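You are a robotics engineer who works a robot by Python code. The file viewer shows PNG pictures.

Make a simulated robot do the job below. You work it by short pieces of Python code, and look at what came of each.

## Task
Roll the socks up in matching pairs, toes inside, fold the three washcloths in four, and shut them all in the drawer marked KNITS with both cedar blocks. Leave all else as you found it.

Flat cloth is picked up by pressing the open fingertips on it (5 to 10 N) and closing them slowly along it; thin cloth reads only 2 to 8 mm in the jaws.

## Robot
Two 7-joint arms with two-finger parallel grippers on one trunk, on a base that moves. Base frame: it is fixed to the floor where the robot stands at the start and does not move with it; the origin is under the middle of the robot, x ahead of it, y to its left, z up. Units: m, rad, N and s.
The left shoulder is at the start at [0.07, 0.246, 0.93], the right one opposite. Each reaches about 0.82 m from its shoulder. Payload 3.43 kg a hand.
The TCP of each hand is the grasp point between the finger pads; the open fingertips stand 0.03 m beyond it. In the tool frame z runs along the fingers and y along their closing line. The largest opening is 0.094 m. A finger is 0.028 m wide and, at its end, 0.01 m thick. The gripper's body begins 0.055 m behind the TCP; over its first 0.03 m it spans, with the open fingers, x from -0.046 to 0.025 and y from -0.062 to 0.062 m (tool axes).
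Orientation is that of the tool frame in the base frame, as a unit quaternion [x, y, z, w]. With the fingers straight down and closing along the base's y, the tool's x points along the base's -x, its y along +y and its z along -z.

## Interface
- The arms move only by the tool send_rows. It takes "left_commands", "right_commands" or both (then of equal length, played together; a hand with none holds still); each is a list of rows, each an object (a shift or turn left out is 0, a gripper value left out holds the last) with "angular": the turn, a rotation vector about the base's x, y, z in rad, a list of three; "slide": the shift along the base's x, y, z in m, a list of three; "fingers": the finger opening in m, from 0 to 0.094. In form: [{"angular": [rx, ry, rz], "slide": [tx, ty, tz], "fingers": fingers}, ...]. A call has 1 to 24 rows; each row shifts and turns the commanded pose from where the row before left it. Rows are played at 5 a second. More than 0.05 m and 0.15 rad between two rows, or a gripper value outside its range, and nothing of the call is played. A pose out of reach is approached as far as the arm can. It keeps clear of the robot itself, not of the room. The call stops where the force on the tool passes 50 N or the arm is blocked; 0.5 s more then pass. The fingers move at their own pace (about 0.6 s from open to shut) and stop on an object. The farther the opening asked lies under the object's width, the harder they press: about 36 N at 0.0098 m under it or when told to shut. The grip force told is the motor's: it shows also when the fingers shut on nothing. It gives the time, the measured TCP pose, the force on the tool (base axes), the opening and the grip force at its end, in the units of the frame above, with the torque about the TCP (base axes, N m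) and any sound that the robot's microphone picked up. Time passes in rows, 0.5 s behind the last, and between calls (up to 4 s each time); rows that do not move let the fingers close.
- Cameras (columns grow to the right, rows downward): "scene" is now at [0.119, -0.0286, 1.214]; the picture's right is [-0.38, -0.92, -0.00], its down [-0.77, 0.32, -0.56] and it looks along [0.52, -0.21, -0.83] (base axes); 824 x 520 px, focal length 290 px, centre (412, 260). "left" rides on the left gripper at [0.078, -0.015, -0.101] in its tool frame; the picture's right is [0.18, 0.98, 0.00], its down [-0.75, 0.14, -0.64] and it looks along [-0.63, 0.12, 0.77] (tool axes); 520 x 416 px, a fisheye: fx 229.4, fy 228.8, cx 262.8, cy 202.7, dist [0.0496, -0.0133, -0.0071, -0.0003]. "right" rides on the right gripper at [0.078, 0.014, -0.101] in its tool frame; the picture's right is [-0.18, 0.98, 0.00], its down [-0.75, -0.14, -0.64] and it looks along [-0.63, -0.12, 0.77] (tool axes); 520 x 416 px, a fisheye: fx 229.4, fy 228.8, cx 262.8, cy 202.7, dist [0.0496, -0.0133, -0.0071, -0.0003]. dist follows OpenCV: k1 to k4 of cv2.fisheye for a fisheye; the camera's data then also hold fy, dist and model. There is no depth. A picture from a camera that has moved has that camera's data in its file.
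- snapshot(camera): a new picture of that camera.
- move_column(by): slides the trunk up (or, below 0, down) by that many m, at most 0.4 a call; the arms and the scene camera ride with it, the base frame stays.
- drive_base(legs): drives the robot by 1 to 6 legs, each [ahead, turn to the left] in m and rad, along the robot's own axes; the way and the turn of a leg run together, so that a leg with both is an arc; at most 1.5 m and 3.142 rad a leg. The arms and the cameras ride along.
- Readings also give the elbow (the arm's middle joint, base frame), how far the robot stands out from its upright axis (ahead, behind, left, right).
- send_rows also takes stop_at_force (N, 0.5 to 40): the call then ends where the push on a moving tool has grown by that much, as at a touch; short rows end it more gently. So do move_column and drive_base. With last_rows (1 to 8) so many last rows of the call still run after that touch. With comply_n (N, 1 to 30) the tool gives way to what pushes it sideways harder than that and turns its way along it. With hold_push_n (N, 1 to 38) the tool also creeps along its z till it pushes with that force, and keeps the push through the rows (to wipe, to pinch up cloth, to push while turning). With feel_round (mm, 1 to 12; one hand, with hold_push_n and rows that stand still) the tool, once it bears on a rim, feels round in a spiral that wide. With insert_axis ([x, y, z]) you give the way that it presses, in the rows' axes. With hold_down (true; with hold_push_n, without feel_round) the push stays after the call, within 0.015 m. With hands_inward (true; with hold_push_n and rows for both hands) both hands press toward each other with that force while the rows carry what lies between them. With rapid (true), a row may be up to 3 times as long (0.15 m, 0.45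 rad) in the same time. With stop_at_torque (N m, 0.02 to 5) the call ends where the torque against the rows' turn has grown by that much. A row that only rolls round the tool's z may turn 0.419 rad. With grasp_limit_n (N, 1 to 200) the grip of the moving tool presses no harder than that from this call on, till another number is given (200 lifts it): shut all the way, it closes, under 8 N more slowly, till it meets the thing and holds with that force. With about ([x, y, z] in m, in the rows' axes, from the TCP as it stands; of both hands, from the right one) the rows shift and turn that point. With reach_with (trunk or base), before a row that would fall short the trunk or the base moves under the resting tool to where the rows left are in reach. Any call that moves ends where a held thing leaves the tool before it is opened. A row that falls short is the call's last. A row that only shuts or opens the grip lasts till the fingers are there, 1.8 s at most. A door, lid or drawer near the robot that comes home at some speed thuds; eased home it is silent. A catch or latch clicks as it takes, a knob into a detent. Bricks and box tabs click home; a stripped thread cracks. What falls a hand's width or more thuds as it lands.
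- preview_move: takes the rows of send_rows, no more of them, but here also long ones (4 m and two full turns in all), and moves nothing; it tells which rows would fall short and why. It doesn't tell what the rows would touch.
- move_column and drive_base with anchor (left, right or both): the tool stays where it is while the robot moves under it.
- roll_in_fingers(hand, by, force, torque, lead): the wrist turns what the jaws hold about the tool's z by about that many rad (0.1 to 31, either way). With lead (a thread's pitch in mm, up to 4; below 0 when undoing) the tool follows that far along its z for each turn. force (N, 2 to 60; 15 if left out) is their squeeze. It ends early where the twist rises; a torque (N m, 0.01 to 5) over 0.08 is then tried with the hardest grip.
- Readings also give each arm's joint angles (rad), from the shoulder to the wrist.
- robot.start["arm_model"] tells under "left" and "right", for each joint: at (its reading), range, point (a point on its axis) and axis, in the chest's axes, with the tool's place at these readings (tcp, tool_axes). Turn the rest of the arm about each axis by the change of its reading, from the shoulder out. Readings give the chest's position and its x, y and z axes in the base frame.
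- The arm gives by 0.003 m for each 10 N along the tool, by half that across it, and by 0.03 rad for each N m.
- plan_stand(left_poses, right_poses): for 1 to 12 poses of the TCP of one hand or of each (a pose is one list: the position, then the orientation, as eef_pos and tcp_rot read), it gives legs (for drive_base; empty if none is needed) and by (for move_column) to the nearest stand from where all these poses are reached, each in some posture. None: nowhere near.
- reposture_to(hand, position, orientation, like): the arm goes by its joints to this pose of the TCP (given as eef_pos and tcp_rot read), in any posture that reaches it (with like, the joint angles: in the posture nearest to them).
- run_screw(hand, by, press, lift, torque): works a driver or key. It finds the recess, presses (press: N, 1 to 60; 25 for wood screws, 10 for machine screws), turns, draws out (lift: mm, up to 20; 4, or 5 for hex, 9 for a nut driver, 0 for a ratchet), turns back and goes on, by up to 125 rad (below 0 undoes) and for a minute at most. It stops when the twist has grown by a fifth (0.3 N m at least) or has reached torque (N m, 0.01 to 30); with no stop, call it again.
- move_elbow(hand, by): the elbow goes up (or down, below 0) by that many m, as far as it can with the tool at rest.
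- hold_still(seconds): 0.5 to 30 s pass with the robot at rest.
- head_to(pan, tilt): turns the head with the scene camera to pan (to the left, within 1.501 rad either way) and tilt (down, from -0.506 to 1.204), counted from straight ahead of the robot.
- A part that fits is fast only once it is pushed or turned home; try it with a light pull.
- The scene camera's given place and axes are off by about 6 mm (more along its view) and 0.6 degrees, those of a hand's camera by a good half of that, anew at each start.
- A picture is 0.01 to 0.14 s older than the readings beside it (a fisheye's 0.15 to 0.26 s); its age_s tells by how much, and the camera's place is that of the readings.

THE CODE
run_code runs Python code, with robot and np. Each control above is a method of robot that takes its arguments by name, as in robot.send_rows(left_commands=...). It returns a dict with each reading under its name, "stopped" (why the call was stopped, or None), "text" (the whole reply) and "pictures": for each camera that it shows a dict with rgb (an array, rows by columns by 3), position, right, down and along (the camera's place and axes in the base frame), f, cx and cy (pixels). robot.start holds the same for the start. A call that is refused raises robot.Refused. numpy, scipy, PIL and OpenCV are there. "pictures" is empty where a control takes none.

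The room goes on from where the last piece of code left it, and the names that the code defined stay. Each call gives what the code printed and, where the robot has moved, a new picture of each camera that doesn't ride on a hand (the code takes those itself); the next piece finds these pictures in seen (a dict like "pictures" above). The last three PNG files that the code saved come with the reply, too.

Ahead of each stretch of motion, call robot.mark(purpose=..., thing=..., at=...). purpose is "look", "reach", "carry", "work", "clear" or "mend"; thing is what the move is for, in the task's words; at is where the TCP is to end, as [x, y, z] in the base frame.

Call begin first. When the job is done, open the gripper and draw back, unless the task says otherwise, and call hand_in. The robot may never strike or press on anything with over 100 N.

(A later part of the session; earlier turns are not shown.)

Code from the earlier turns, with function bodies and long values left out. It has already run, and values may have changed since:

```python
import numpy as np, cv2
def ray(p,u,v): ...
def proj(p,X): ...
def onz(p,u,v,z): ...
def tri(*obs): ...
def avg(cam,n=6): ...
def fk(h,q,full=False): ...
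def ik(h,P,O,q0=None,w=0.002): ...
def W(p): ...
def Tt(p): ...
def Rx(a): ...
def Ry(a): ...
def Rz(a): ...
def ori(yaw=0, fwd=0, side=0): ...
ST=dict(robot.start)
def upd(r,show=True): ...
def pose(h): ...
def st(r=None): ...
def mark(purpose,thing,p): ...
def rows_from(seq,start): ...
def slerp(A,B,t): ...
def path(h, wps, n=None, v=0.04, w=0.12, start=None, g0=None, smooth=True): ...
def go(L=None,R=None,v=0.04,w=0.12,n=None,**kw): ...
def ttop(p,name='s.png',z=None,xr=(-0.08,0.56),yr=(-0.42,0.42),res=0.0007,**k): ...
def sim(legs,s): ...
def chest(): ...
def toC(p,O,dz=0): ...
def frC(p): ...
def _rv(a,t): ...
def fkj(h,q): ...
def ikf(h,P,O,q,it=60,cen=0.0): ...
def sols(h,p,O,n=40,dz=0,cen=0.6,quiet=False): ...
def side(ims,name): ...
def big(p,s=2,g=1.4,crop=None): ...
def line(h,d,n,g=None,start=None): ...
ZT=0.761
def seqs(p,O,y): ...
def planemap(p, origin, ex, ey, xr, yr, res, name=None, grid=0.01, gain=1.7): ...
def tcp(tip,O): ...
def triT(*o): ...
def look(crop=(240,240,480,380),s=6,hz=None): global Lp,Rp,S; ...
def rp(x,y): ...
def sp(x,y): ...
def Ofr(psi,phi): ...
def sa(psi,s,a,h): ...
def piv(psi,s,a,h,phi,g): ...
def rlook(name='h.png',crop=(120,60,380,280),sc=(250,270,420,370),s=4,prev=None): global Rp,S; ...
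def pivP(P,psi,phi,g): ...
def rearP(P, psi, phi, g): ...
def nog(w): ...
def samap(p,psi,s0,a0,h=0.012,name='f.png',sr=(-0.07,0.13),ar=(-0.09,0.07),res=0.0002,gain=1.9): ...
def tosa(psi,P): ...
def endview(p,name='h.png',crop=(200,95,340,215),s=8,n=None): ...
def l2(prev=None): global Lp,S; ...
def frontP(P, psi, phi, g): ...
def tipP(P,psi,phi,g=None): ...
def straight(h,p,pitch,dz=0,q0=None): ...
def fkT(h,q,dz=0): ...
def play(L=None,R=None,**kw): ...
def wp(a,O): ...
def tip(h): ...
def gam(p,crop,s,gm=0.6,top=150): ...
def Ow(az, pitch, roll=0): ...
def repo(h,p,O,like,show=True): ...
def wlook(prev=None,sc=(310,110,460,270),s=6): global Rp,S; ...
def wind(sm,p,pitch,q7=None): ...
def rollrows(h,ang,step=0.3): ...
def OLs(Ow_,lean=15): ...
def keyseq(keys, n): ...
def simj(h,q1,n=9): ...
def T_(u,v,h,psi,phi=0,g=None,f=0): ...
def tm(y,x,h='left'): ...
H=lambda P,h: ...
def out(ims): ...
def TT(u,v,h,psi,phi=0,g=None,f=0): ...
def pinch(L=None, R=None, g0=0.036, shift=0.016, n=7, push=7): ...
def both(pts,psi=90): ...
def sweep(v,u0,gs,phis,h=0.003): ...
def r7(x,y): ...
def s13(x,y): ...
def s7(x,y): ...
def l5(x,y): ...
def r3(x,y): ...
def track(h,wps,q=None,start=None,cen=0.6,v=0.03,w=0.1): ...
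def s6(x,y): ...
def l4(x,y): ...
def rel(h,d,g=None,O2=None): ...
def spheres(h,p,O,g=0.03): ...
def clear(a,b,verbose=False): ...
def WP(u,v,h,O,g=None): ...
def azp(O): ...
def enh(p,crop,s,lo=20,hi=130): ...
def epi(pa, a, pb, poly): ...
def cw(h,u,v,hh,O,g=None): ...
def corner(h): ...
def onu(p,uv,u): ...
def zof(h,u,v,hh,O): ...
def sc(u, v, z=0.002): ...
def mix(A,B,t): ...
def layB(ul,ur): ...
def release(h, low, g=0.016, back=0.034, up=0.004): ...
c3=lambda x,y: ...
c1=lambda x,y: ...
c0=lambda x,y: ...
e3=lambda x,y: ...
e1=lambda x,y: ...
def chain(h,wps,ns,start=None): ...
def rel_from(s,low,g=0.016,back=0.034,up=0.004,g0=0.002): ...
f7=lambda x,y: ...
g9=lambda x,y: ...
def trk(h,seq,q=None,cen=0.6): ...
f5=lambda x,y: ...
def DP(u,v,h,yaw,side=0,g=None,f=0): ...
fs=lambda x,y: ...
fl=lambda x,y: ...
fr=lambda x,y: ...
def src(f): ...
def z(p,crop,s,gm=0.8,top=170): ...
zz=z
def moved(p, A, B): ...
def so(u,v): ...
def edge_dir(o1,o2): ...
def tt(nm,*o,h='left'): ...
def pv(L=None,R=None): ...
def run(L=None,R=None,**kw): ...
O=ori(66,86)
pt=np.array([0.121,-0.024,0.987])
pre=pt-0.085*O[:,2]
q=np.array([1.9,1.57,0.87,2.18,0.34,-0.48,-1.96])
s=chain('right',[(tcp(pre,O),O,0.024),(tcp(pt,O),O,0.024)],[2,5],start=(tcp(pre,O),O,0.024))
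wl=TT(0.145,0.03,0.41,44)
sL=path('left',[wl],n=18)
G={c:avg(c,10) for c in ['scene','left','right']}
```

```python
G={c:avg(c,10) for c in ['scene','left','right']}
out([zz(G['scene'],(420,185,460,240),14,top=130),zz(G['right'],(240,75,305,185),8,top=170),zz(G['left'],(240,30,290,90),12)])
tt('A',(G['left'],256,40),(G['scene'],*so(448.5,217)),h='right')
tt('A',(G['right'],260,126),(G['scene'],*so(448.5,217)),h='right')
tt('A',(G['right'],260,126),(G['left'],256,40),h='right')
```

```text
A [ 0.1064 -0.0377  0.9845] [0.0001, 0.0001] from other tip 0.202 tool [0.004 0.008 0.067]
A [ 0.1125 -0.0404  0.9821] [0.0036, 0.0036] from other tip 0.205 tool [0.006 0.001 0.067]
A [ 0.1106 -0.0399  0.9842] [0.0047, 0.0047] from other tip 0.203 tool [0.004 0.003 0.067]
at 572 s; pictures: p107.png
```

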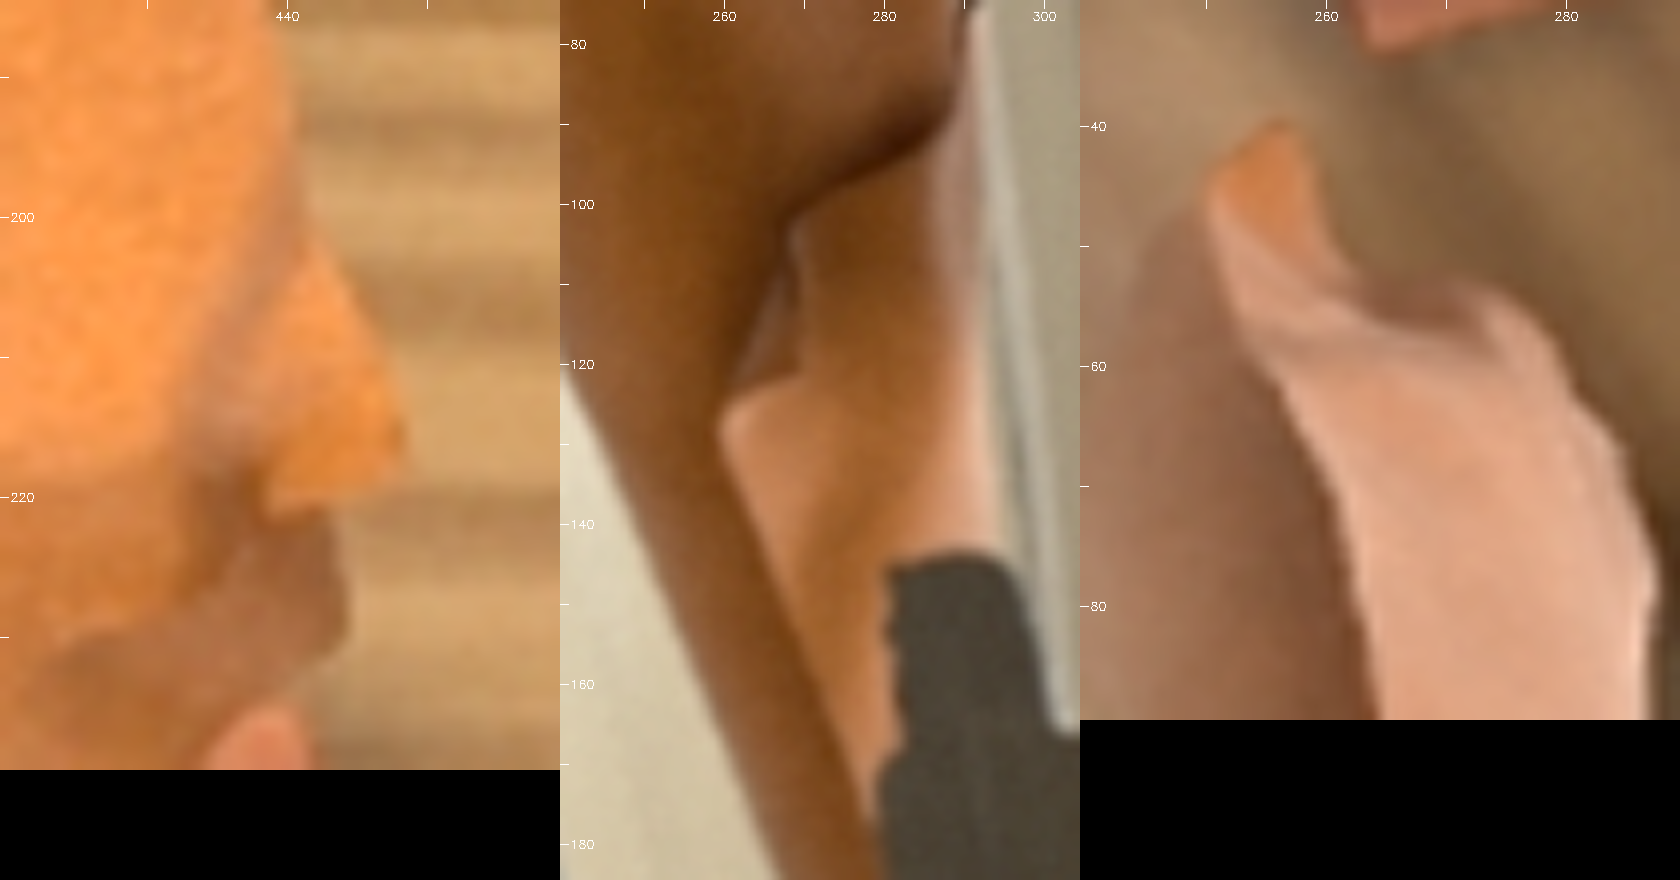

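```python
tt('A',(G['right'],270,121),(G['scene'],*so(448.5,217)),h='right')
tt('A',(G['right'],270,121),(G['left'],256,40),h='right')
tt('bump',(G['right'],260,127),(G['left'],250,46),h='right')
tt('hem',(G['right'],268,102),(G['scene'],*so(438,222)),h='right')
w=rel('right',(-0.003,0.005,0.085),0.026)
w0=rel('right',(-0.003,0.005,0.05),0.026)
sR=chain('right',[w0,w],[4,5])
mark('mend','orange washcloth',w[0])
run(R=sR,show=False)
G={c:avg(c,6) for c in ['scene','left','right']}
out([zz(G['scene'],(410,180,480,250),11,top=130),zz(G['right'],(210,100,320,220),7,top=170),zz(G['left'],(230,20,300,100),10)])
```

```text
A [ 0.1072 -0.0376  0.9823] [0.001, 0.001] from other tip 0.204 tool [0.006 0.007 0.068]
A [ 0.1063 -0.0376  0.9815] [0.0001, 0.0001] from other tip 0.205 tool [0.007 0.008 0.067]
bump [ 0.1175 -0.0359  0.9873] [0.0007, 0.0007] from other tip 0.197 tool [ 0.001 -0.002  0.073]
hem [ 0.1115 -0.0199  0.9664] [0.002, 0.002] from other tip 0.214 tool [0.021 0.01  0.087]
at 574 s; pictures: scene, p108.png
```

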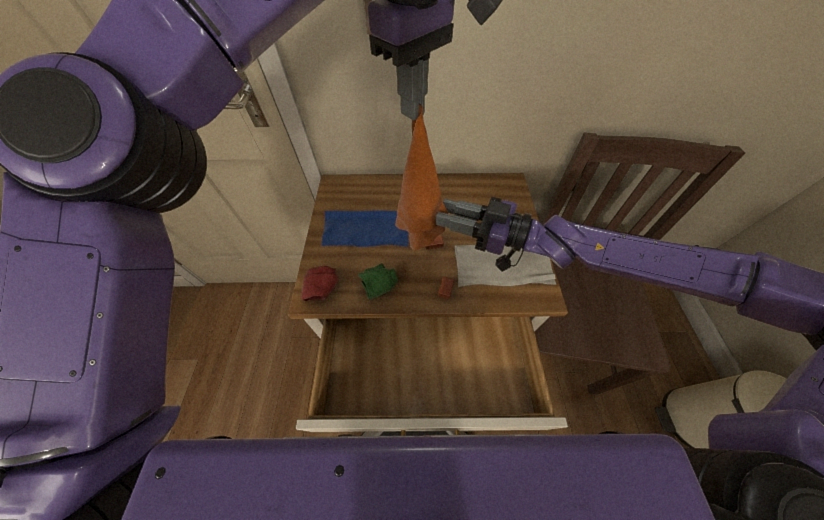

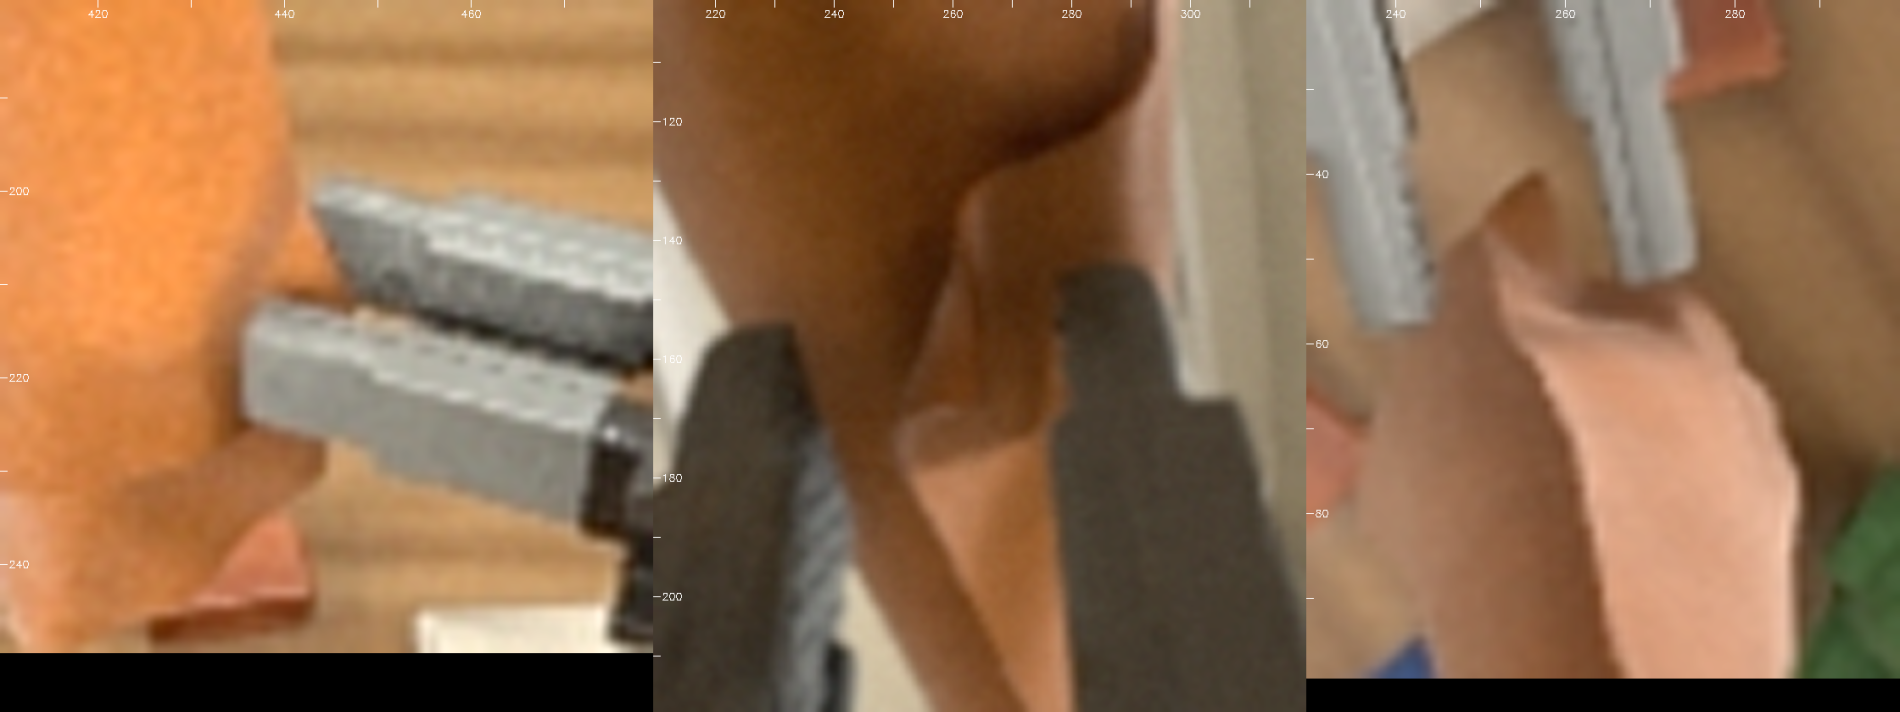

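```python
run(R=line('right',(0,0,0),1,g=0.0))
CR=np.array([0.009,0,-0.018])
print(corner('left'),corner('right'),np.linalg.norm(corner('left')-corner('right')))
```

```text
["right joints allow a turn about the tool's z of: [5.585, -2.094]"]
  L [0.1447 0.031  1.201 ] z [ 0.  0. -1.] y [-0.7   0.72 -0.  ] gap 0.002 gF 36.1 F [-0.4, 0.2, 0.8] q [ 2.14  0.02  1.46  0.86  1.17  2.38 -2.39]
  R [ 0.1046 -0.0493  0.9923] z [ 0.4   0.91 -0.07] y [-0.91  0.41  0.  ] gap 0.002 gF 36.1 F [-0.3, 0.5, -0.9] q [ 1.6   1.13  1.17  2.06  0.84 -0.38 -2.44]
[0.15044093 0.03656647 1.18903591] [ 0.10915694 -0.0389051   0.98248729] 0.22374686439097993
at 575 s; pictures: scene
```

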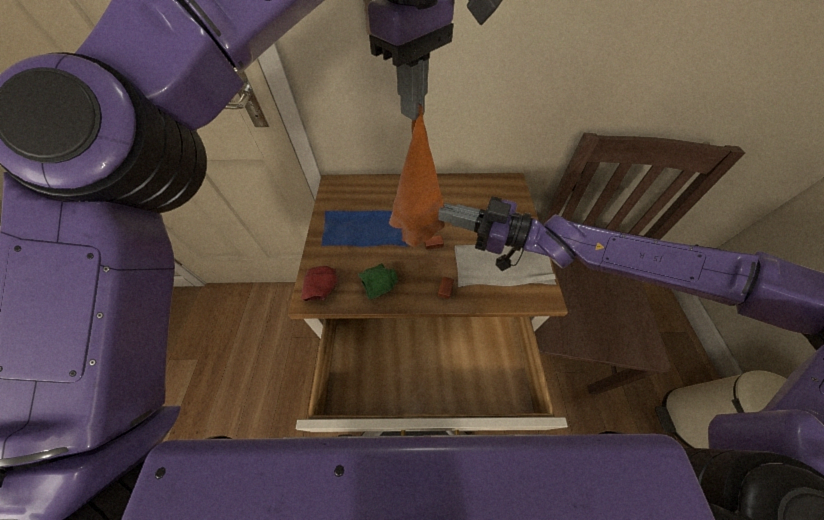

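```python
def spread(cL1,cR1,OL1,OR1,n,lift=0.0):
    cL0,cR0=corner('left'),corner('right'); OL0,OR0=pose('left')[1],pose('right')[1]
    m0,m1=(cL0+cR0)/2,(np.array(cL1)+np.array(cR1))/2
    d0,d1=cR0-cL0,np.array(cR1)-np.array(cL1); l0,l1=np.linalg.norm(d0),np.linalg.norm(d1)
    A=[];B=[]
    for i in range(1,n+1):
        t=i/n; t=0.5*t+0.5*(3*t*t-2*t**3)
        d=d0/l0*(1-t)+d1/l1*t; d*= (l0+(l1-l0)*t)/np.linalg.norm(d); m=m0+(m1-m0)*t+np.array([0,0,lift*np.sin(np.pi*t)])
        a=m-d/2;b=m+d/2
        A.append(cw('left',a[0],a[1],a[2]-ZT,mix(OL0,OL1,t))); B.append(cw('right',b[0],b[1],b[2]-ZT,mix(OR0,OR1,t)))
    return A,B
OLs_=ori(90,-12); ORs_=ori(90,20)
sL,sR=spread((0.065,-0.055,ZT+0.30),(0.065,-0.285,ZT+0.30),OLs_,ORs_,22)
_=clear(sL,sR); print(pv(sL,sR))
```

```text
min gap 0.118  ik err 0.0000  low L 0.352 R 0.129  umax 0.213 [ 2.    0.14  1.46  1.44  1.56  1.66 -0.8 ] [ 2.11  1.3   1.31  1.82 -0.42 -1.97 -0.36]
every row is in reach
at 577 s; pictures: scene
```

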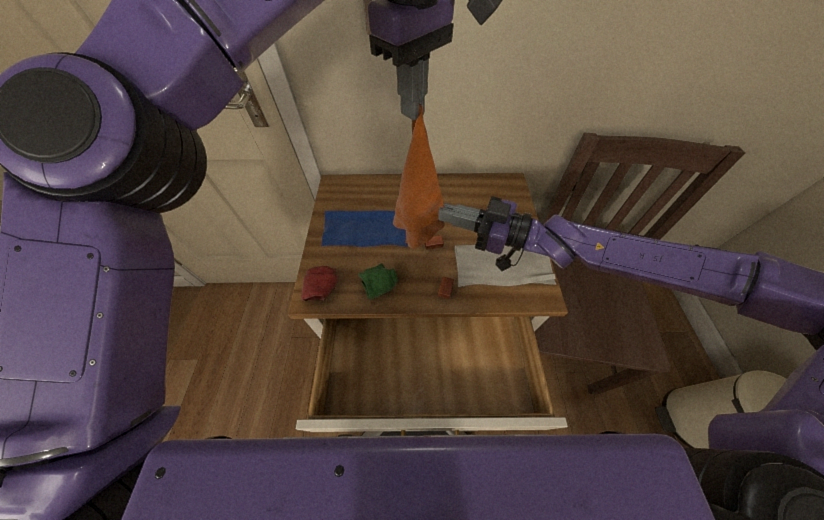

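```python
mark('mend','orange washcloth',sR[-1][0])
run(L=sL,R=sR)
robot.hold_still(seconds=0.5) if False else None
G={c:avg(c,10) for c in ['scene','left','right']}
out([zz(G['scene'],(420,120,640,320),4,top=130),zz(G['right'],(160,0,380,230),3.5,top=170),zz(G['left'],(150,0,400,230),3.5)])
```

```text
["left joints allow a turn about the tool's z of: [2.094, -4.538]", "right joints allow a turn about the tool's z of: [4.712, -2.443]"]
  L [ 0.0652 -0.0605  1.0739] z [-0.   -0.21 -0.98] y [-1.  0.  0.] gap 0.002 gF 35.7 F [0.2, 0.7, 0.4] q [ 1.67  0.12  1.83  1.44  1.01  2.02 -0.89]
  R [ 0.0655 -0.2806  1.0751] z [-0.    0.34 -0.94] y [-1. -0. -0.] gap 0.002 gF 35.7 F [0.2, 1.0, -1.3] q [ 2.96  0.7   0.07  1.82  0.01 -1.4  -1.07]
at 583 s; pictures: scene, p109.png
```

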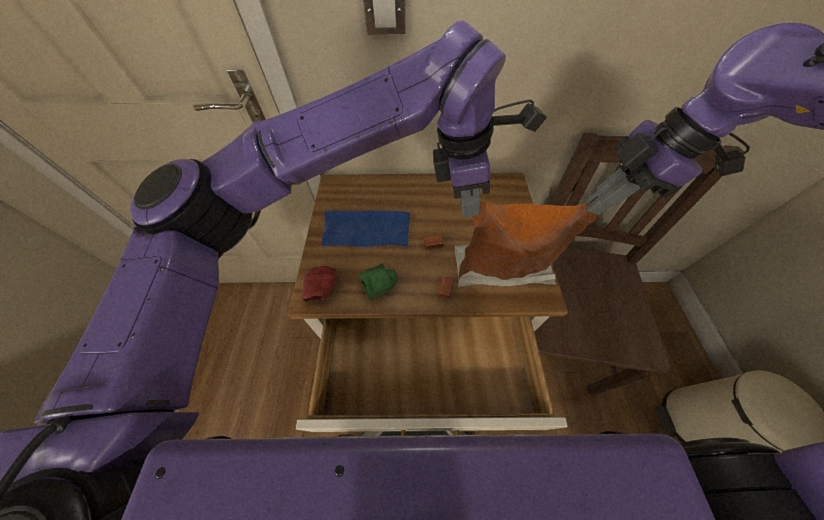

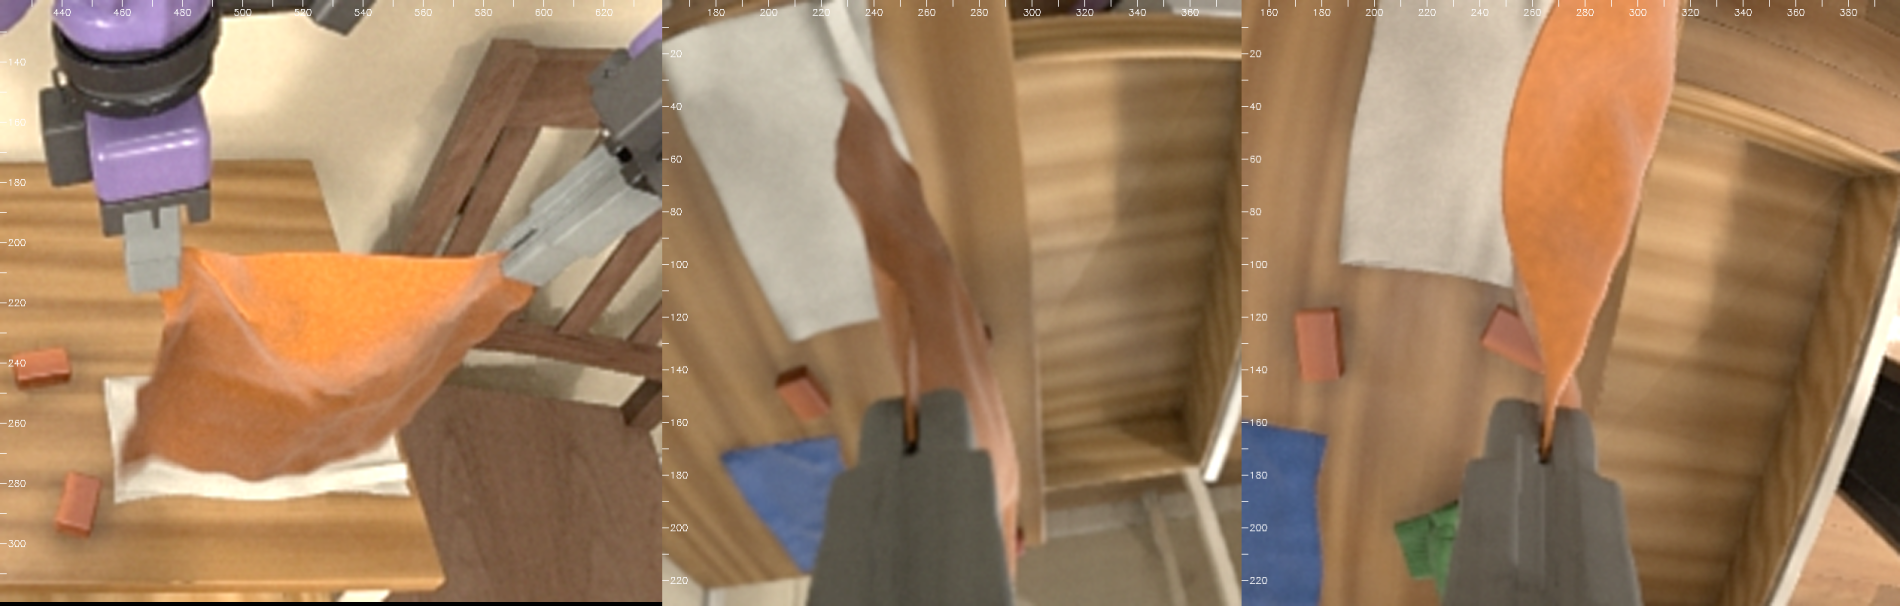

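```python
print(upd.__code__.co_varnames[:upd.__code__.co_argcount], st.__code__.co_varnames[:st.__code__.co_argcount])
mark('carry','orange washcloth',pose('right')[0]+np.array([0.125,0,0]))
r=robot.drive_base(legs=[[0.125,0.0]])
upd(r); print(r['stopped']); 
try: st(r)
except Exception as e: print(e)
print(corner('left'),corner('right'))
print([k for k in ST]); print(chest())
```

```text
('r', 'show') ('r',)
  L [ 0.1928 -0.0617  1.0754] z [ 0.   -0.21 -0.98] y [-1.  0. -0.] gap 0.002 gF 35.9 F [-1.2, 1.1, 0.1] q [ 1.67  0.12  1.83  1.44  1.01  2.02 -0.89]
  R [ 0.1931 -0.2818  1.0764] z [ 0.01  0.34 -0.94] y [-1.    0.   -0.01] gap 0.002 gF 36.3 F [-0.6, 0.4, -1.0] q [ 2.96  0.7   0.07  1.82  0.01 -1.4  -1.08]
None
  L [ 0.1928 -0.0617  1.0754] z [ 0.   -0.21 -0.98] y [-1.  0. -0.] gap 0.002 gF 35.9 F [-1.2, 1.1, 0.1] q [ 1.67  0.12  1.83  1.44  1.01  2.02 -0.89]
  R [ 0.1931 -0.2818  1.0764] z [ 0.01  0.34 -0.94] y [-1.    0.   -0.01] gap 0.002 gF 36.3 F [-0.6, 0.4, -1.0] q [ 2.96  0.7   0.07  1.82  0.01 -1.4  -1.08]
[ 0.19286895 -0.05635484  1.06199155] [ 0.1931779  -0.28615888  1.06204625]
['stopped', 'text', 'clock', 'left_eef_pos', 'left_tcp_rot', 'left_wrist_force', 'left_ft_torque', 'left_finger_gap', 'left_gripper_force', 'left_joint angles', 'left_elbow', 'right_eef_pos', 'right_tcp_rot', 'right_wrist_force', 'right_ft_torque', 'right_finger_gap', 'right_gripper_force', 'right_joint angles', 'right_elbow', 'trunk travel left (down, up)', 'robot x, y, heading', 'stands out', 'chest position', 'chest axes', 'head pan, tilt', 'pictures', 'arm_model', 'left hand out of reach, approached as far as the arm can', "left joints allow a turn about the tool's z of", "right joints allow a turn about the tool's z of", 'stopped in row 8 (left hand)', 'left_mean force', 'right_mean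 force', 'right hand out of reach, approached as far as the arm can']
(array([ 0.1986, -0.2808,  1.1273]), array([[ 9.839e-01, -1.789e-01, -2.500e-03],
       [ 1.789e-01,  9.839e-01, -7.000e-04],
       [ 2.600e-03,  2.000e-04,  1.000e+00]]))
at 585 s; pictures: scene
```

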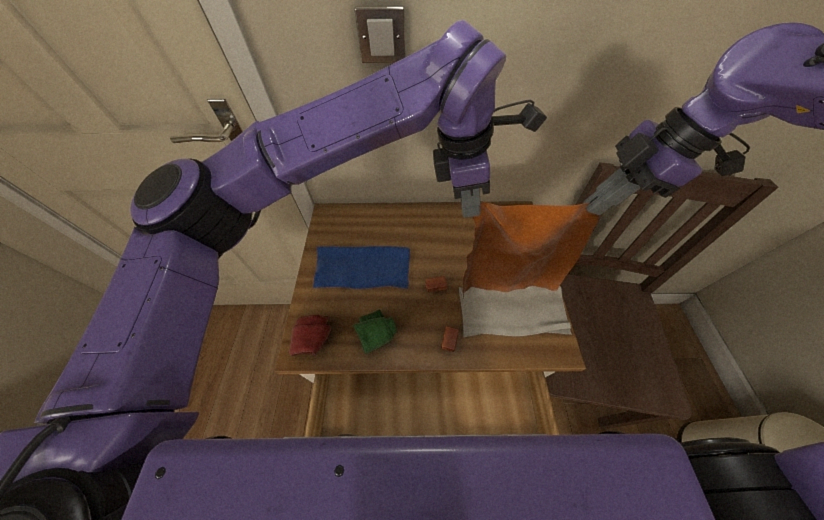

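```python
vL,vR=-0.058,-0.296
def two(pts,ns,vL,vR,OL,OR):
    A=chain('left',[cw('left',u,vL,h,OL if len(p)<1 else p[0]) for u,h,*p in pts],ns)
    B=chain('right',[cw('right',u,vR,h,OR if len(p)<2 else p[1]) for u,h,*p in pts],ns)
    return A,B
OL2=ori(90,-12,-5);OR2=ori(90,18,-5)
sL,sR=two([(0.195,0.262),(0.228,0.243),(0.268,0.218),(0.345,0.135,OL2,OR2)],[6,4,5,9],vL,vR,OLs_,ORs_)
_=clear(sL,sR); print(pv(sL,sR))
```

```text
min gap 0.119  ik err 0.0000  low L 0.183 R 0.187  umax 0.410 [ 1.56 -0.15  1.44  0.71  1.3   1.51 -1.18] [ 1.78  0.87  1.11  1.23 -0.64 -1.4  -0.98]
every row is in reach
at 589 s; pictures: scene
```

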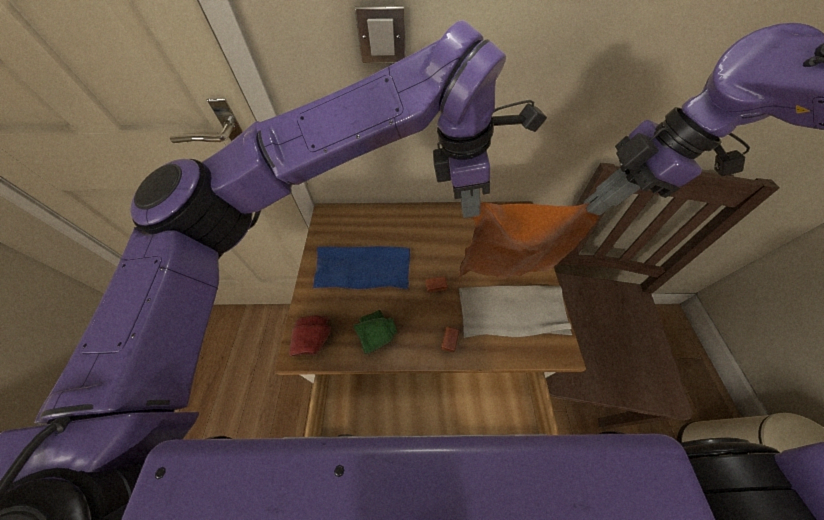

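```python
mark('work','orange washcloth',sR[5][0])
run(L=sL[:6],R=sR[:6],show=False)
import time
ims=[]
for i in range(2):
    p=robot.snapshot(camera='scene')['pictures']['scene']; ims.append(zz(p,(430,190,630,340),4,top=130))
pl=avg('left',3)
out(ims+[zz(pl,(180,0,360,200),3)])
```

```text
at 592 s; pictures: scene, p110.png
```

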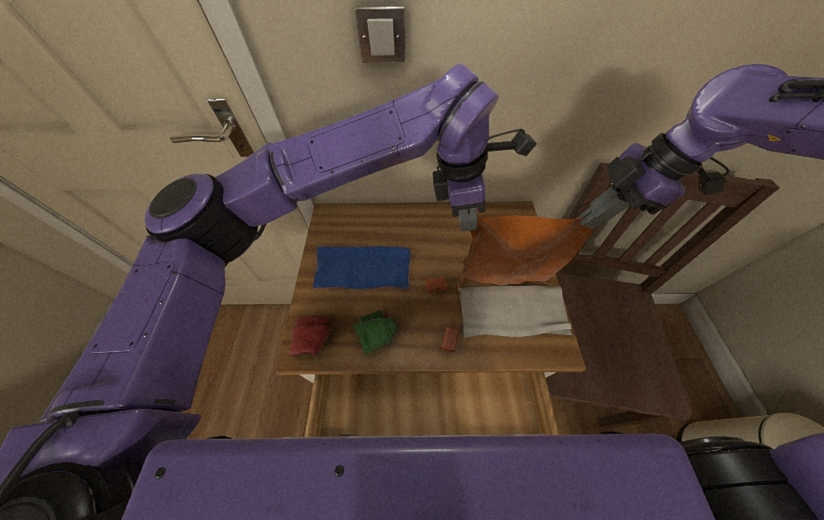

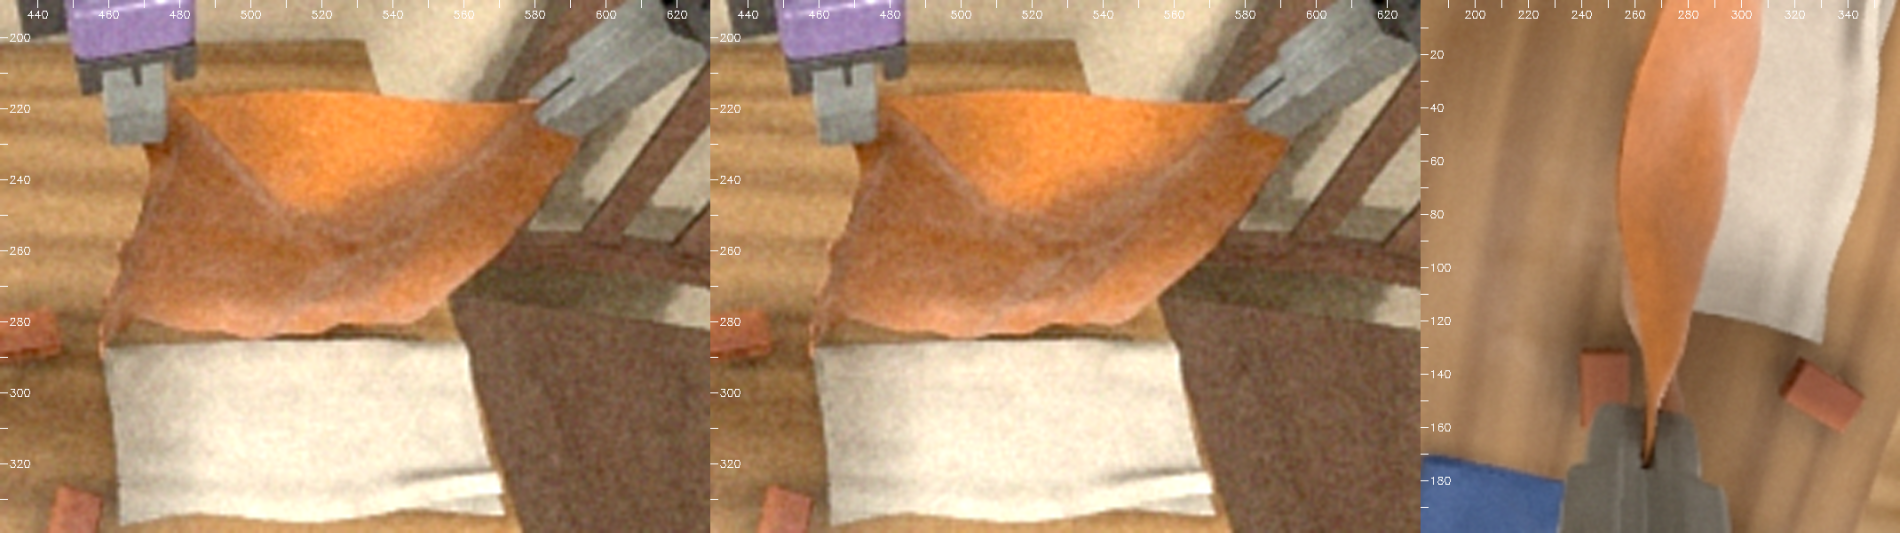

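```python
vL,vR=-0.057,-0.298
sL,sR=two([(0.228,0.243),(0.268,0.218),(0.345,0.135,OL2,OR2)],[5,6,11],vL,vR,OLs_,ORs_)
mark('work','orange washcloth',sR[-1][0])
run(L=sL,R=sR)
G={c:avg(c,8) for c in ['scene','left','right']}
out([zz(G['scene'],(430,170,600,310),5,top=130),zz(G['right'],(170,0,400,200),3,top=170),zz(G['left'],(200,0,400,200),3)])
```

```text
["left joints allow a turn about the tool's z of: [1.745, -4.538]", "right joints allow a turn about the tool's z of: [4.887, -1.92]"]
  L [ 0.3444 -0.0618  0.9089] z [ 0.08 -0.2  -0.98] y [-1.    0.   -0.09] gap 0.002 gF 36.3 F [-0.6, 0.1, 0.2] q [ 1.45 -0.14  1.69  0.73  0.97  1.63 -1.22]
  R [ 0.3444 -0.2925  0.9092] z [ 0.08  0.31 -0.95] y [-1.   -0.   -0.09] gap 0.002 gF 36.5 F [-0.7, 0.7, -0.5] q [ 2.15  0.58  0.35  1.24 -0.04 -1.12 -1.39]
at 597 s; pictures: scene, p111.png
```

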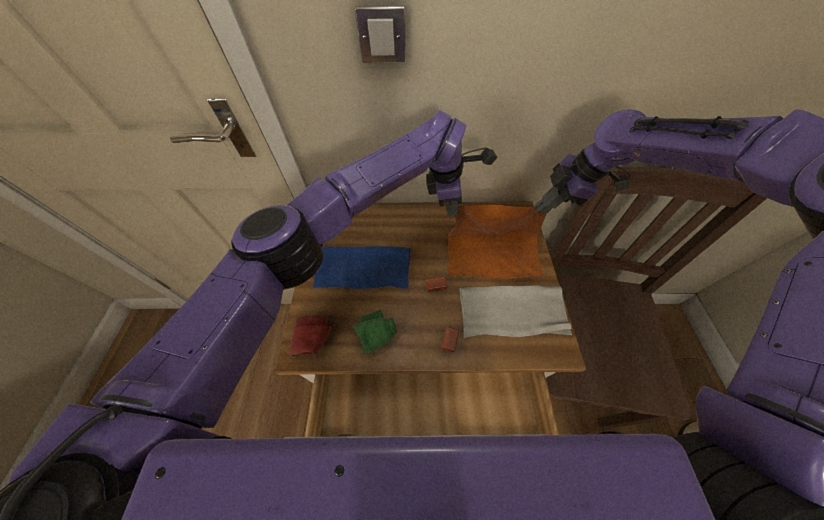

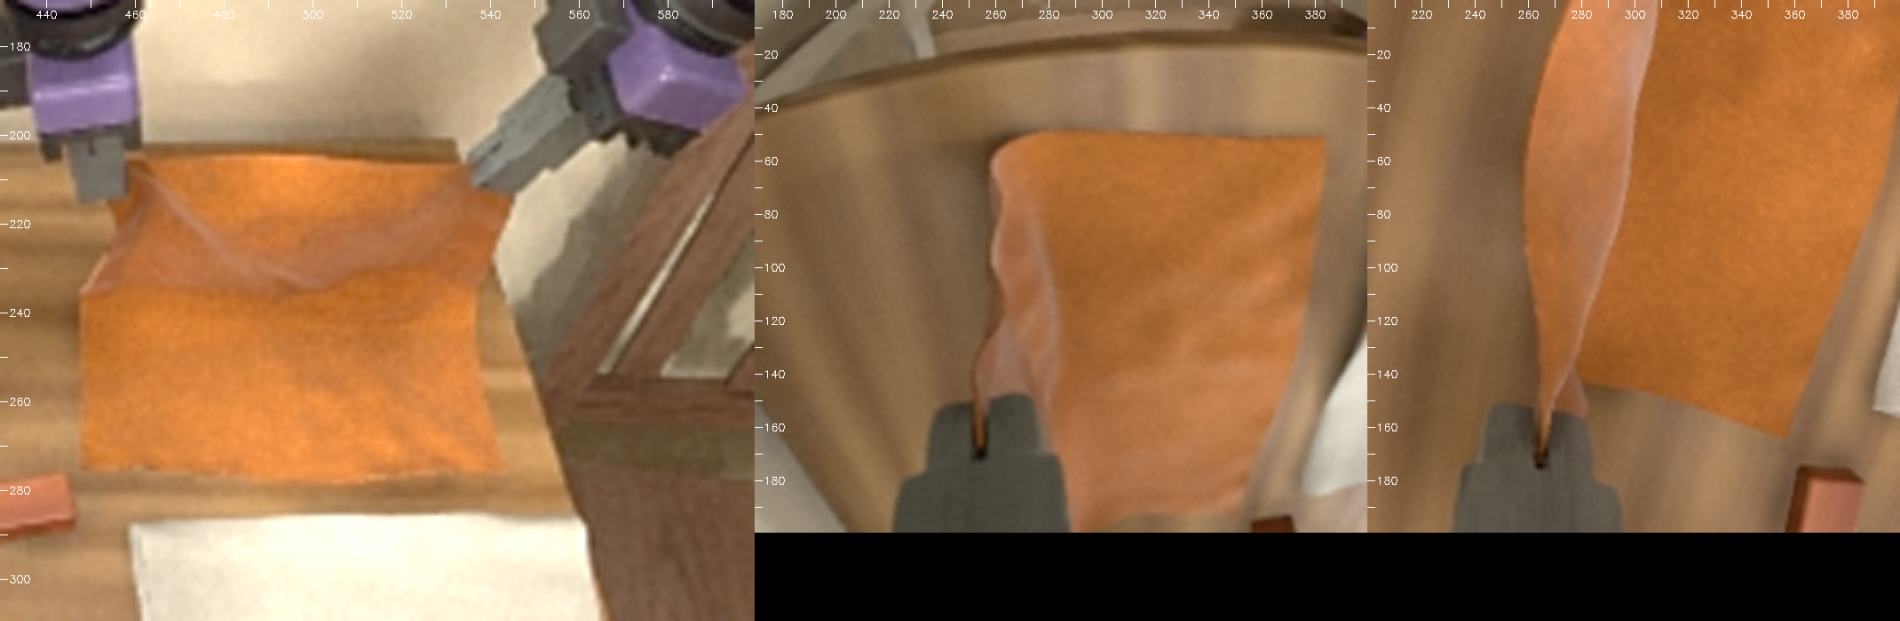

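```python
def oz(p,u,v,z=None):
    z=ZT+0.002 if z is None else z
    return Tt(onz(p,u,v,z)).round(4)
print(oz(G['scene'],*so(447.5,275.5)),oz(G['left'],357,164))
print(oz(G['scene'],*so(542.5,275.5)),oz(G['right'],384,51))
print(oz(G['scene'],*so(500,278.5)), oz(G['scene'],*so(447.5,240)), oz(G['scene'],*so(536.5,243)), oz(G['right'],280,49),oz(G['left'],285,144))
print(corner('left'),corner('right'))
import dis
dis.dis(rel_from)
```

```text
[ 0.2349 -0.0589  0.763 ] [ 0.233  -0.0569  0.763 ]
[ 0.2344 -0.3041  0.763 ] [ 0.2288 -0.3088  0.763 ]
[ 0.2257 -0.1929  0.763 ] [ 0.3494 -0.0668  0.763 ] [ 0.3385 -0.313   0.763 ] [ 0.3294 -0.3144  0.763 ] [ 0.3249 -0.0612  0.763 ]
[ 0.34554948 -0.05641868  0.89556744] [ 0.34566896 -0.29725815  0.8950496 ]
  3           RESUME                   0

  4           LOAD_FAST                0 (s)
              LOAD_CONST               0 (None)
              LOAD_CONST               1 (2)
              BINARY_SLICE
              UNPACK_SEQUENCE          2
              STORE_FAST_STORE_FAST  103 (p, O)
              LOAD_FAST_LOAD_FAST     97 (p, low)
              LOAD_FAST                7 (O)
              LOAD_CONST               0 (None)
              LOAD_CONST               0 (None)
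              BUILD_SLICE              2
              LOAD_CONST               2 (1)
              BUILD_TUPLE              2
              BINARY_SUBSCR
              BINARY_OP                5 (*)
              LOAD_FAST_LOAD_FAST     37 (g, g0)
              BINARY_OP               10 (-)
              BINARY_OP                5 (*)
              LOAD_CONST               1 (2)
              BINARY_OP               11 (/)
              BINARY_OP               10 (-)
              STORE_FAST               8 (p1)

  5           LOAD_FAST_LOAD_FAST    135 (p1, O)
              LOAD_FAST                2 (g)
              BUILD_TUPLE              3
              LOAD_FAST_LOAD_FAST    135 (p1, O)
              LOAD_FAST                2 (g)
              BUILD_TUPLE              3
              LOAD_FAST_LOAD_FAST    135 (p1, O)
              LOAD_CONST               0 (None)
              LOAD_CONST               0 (None)
              BUILD_SLICE              2
              LOAD_CONST               1 (2)
              BUILD_TUPLE              2
              BINARY_SUBSCR
              LOAD_FAST                3 (back)
              BINARY_OP                5 (*)
              LOAD_CONST               3 (0.35)
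              BINARY_OP                5 (*)
              BINARY_OP               10 (-)
              LOAD_FAST_LOAD_FAST    114 (O, g)
              BUILD_TUPLE              3
              LOAD_FAST_LOAD_FAST    135 (p1, O)
              LOAD_CONST               0 (None)
              LOAD_CONST               0 (None)
              BUILD_SLICE              2
              LOAD_CONST               1 (2)
              BUILD_TUPLE              2
              BINARY_SUBSCR
              LOAD_FAST                3 (back)
              BINARY_OP                5 (*)
              BINARY_OP               10 (-)
              LOAD_CONST               4 (0)
              LOAD_CONST               4 (0)
              LOAD_FAST                4 (up)
              BUILD_LIST               3
              BINARY_OP                0 (+)
              LOAD_FAST_LOAD_FAST    114 (O, g)
              BUILD_TUPLE              3
              BUILD_LIST               4
              RETURN_VALUE
at 597 s; pictures: none, as the robot has not moved
```

```python
out([zz(G['left'],(330,140,420,240),8)])
print([oz(G['left'],*p,ZT+0.022) for p in [(366,182),(387,183)]],[oz(G['left'],*p,ZT) for p in [(361,175),(381,176)]])
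def fold_back(pts,ns):
    A=chain('left',[cw('left',u,a,h,ori(90,fl,s)) for u,h,a,b,fl,fr_,s in pts],ns)
    B=chain('right',[cw('right',u-0.002*(h<0.04),b,h+0.002*(h<0.04),ori(90,fr_,s)) for u,h,a,b,fl,fr_,s in pts],ns)
    return A,B
sL,sR=fold_back([(0.315,0.118,-0.059,-0.301,-10,18,-13),(0.285,0.095,-0.061,-0.304,-8,17,-22),(0.252,0.062,-0.062,-0.305,-6,16,-32),(0.237,0.028,-0.062,-0.305,-4,15,-38)],[4,4,5,5])
_=clear(sL,sR); print(pv(sL,sR))
```

```text
[array([ 0.2231, -0.0431,  0.783 ]), array([ 0.1952, -0.0482,  0.783 ])] [array([ 0.2219, -0.0439,  0.761 ]), array([ 0.1939, -0.0491,  0.761 ])]
min gap 0.101  ik err 0.0000  low L 0.041 R 0.044  umax 0.400 [ 1.31  0.04  1.31  1.55  0.16  1.54 -0.28] [ 1.9   1.42  0.66  2.03 -2.13 -0.43 -0.56]
every row is in reach
at 597 s; pictures: scene, p112.png
```

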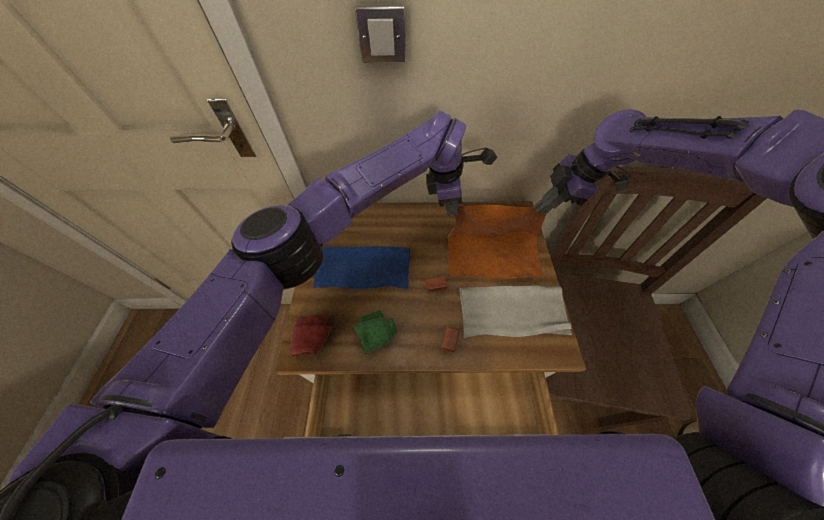

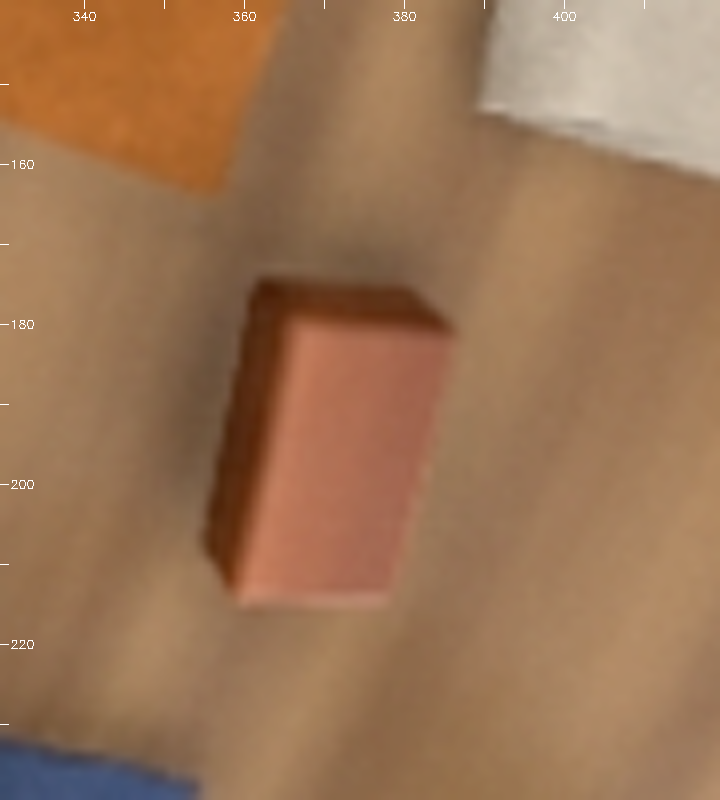

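```python
mark('work','orange washcloth',sR[-1][0])
run(L=sL,R=sR)
G={c:avg(c,8) for c in ['scene','left','right']}
out([zz(G['scene'],(420,210,590,320),5,top=130),zz(G['right'],(130,60,360,260),3,top=170),zz(G['left'],(130,0,360,230),3)])
```

```text
["left joints allow a turn about the tool's z of: [3.316, -3.665]", "right joints allow a turn about the tool's z of: [6.283, -2.094]"]
  L [ 0.2297 -0.0697  0.7988] z [ 0.61 -0.08 -0.79] y [-0.79  0.   -0.62] gap 0.002 gF 36.4 F [-0.5, -0.9, 1.5] q [ 1.31  0.05  1.31  1.55  0.17  1.53 -0.27]
  R [ 0.2262 -0.2993  0.8027] z [ 0.59  0.26 -0.76] y [-0.79  0.   -0.61] gap 0.002 gF 36.2 F [-0.3, 1.0, -0.2] q [ 2.33  0.84 -0.05  2.03 -0.74  0.29 -1.84]
at 601 s; pictures: scene, p113.png
```

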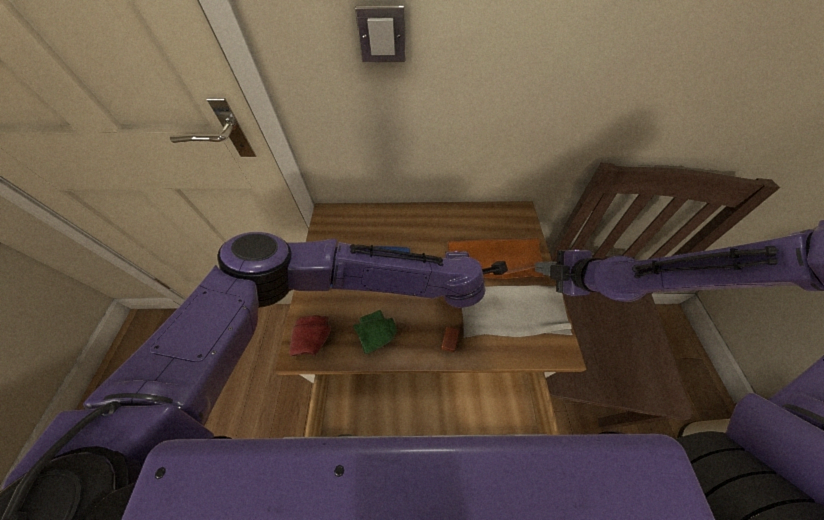

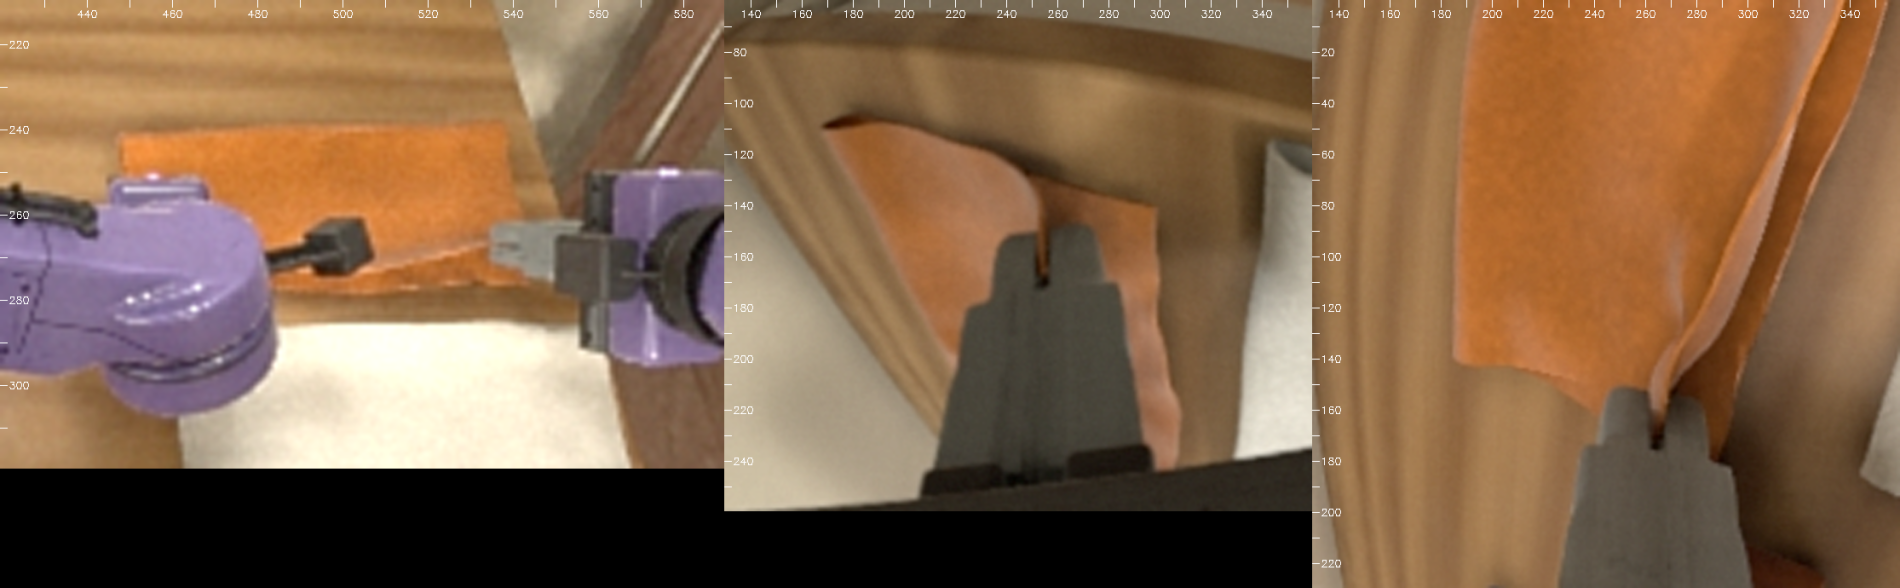

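```python
dis.dis(pinch) if False else None
print(ST['stands out'],ST['robot x, y, heading'],ST['trunk travel left (down, up)'])
def cur(h): p,O=pose(h); return (p,O,None)
rL=rel_from(cur('left'),+1); rR=rel_from(cur('right'),+1)
for tl in (8,11):
    pL=WP(0.246,-0.095,0.06,ori(0,tl),0.045); pR=WP(0.336,-0.098,0.06,ori(180,tl),0.045)
    mL=WP(0.222,-0.075,0.075,ori(50,2,-18),0.035); mR=WP(0.27,-0.23,0.085,ori(130,14,-18),0.035)
    sL=rL+chain('left',[mL,pL],[8,10],start=rL[-1]); sR=rR+chain('right',[mR,pR],[8,10],start=rR[-1])
    _=clear(sL,sR); print(tl,pv(sL,sR))
    s2L=sL+chain('left',[WP(0.246,-0.095,0.005,ori(0,tl),0.045)],[2],start=sL[-1]); s2R=sR+chain('right',[WP(0.336,-0.098,0.005,ori(180,tl),0.045)],[2],start=sR[-1])
    print(pv(s2L,s2R))
```

```text
[0.52, 0.27, 0.31, 0.54] [0.202, -0.2825, 0.181] [-0.707, 0.133]
min gap -0.001  ik err 0.0000  low L 0.045 R 0.049  umax 0.469 [ 1.53 -0.15  1.34  1.11  1.03  1.57 -2.31] [ 1.62  0.29  1.16  0.98 -0.72 -1.66 -2.02]
8 every row is in reach
every row is in reach
min gap 0.000  ik err 0.0000  low L 0.045 R 0.049  umax 0.475 [ 1.53 -0.14  1.34  1.17  0.98  1.55 -2.25] [ 1.6   0.24  1.16  0.88 -0.64 -1.74 -2.04]
11 every row is in reach
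every row is in reach
at 601 s; pictures: scene
```

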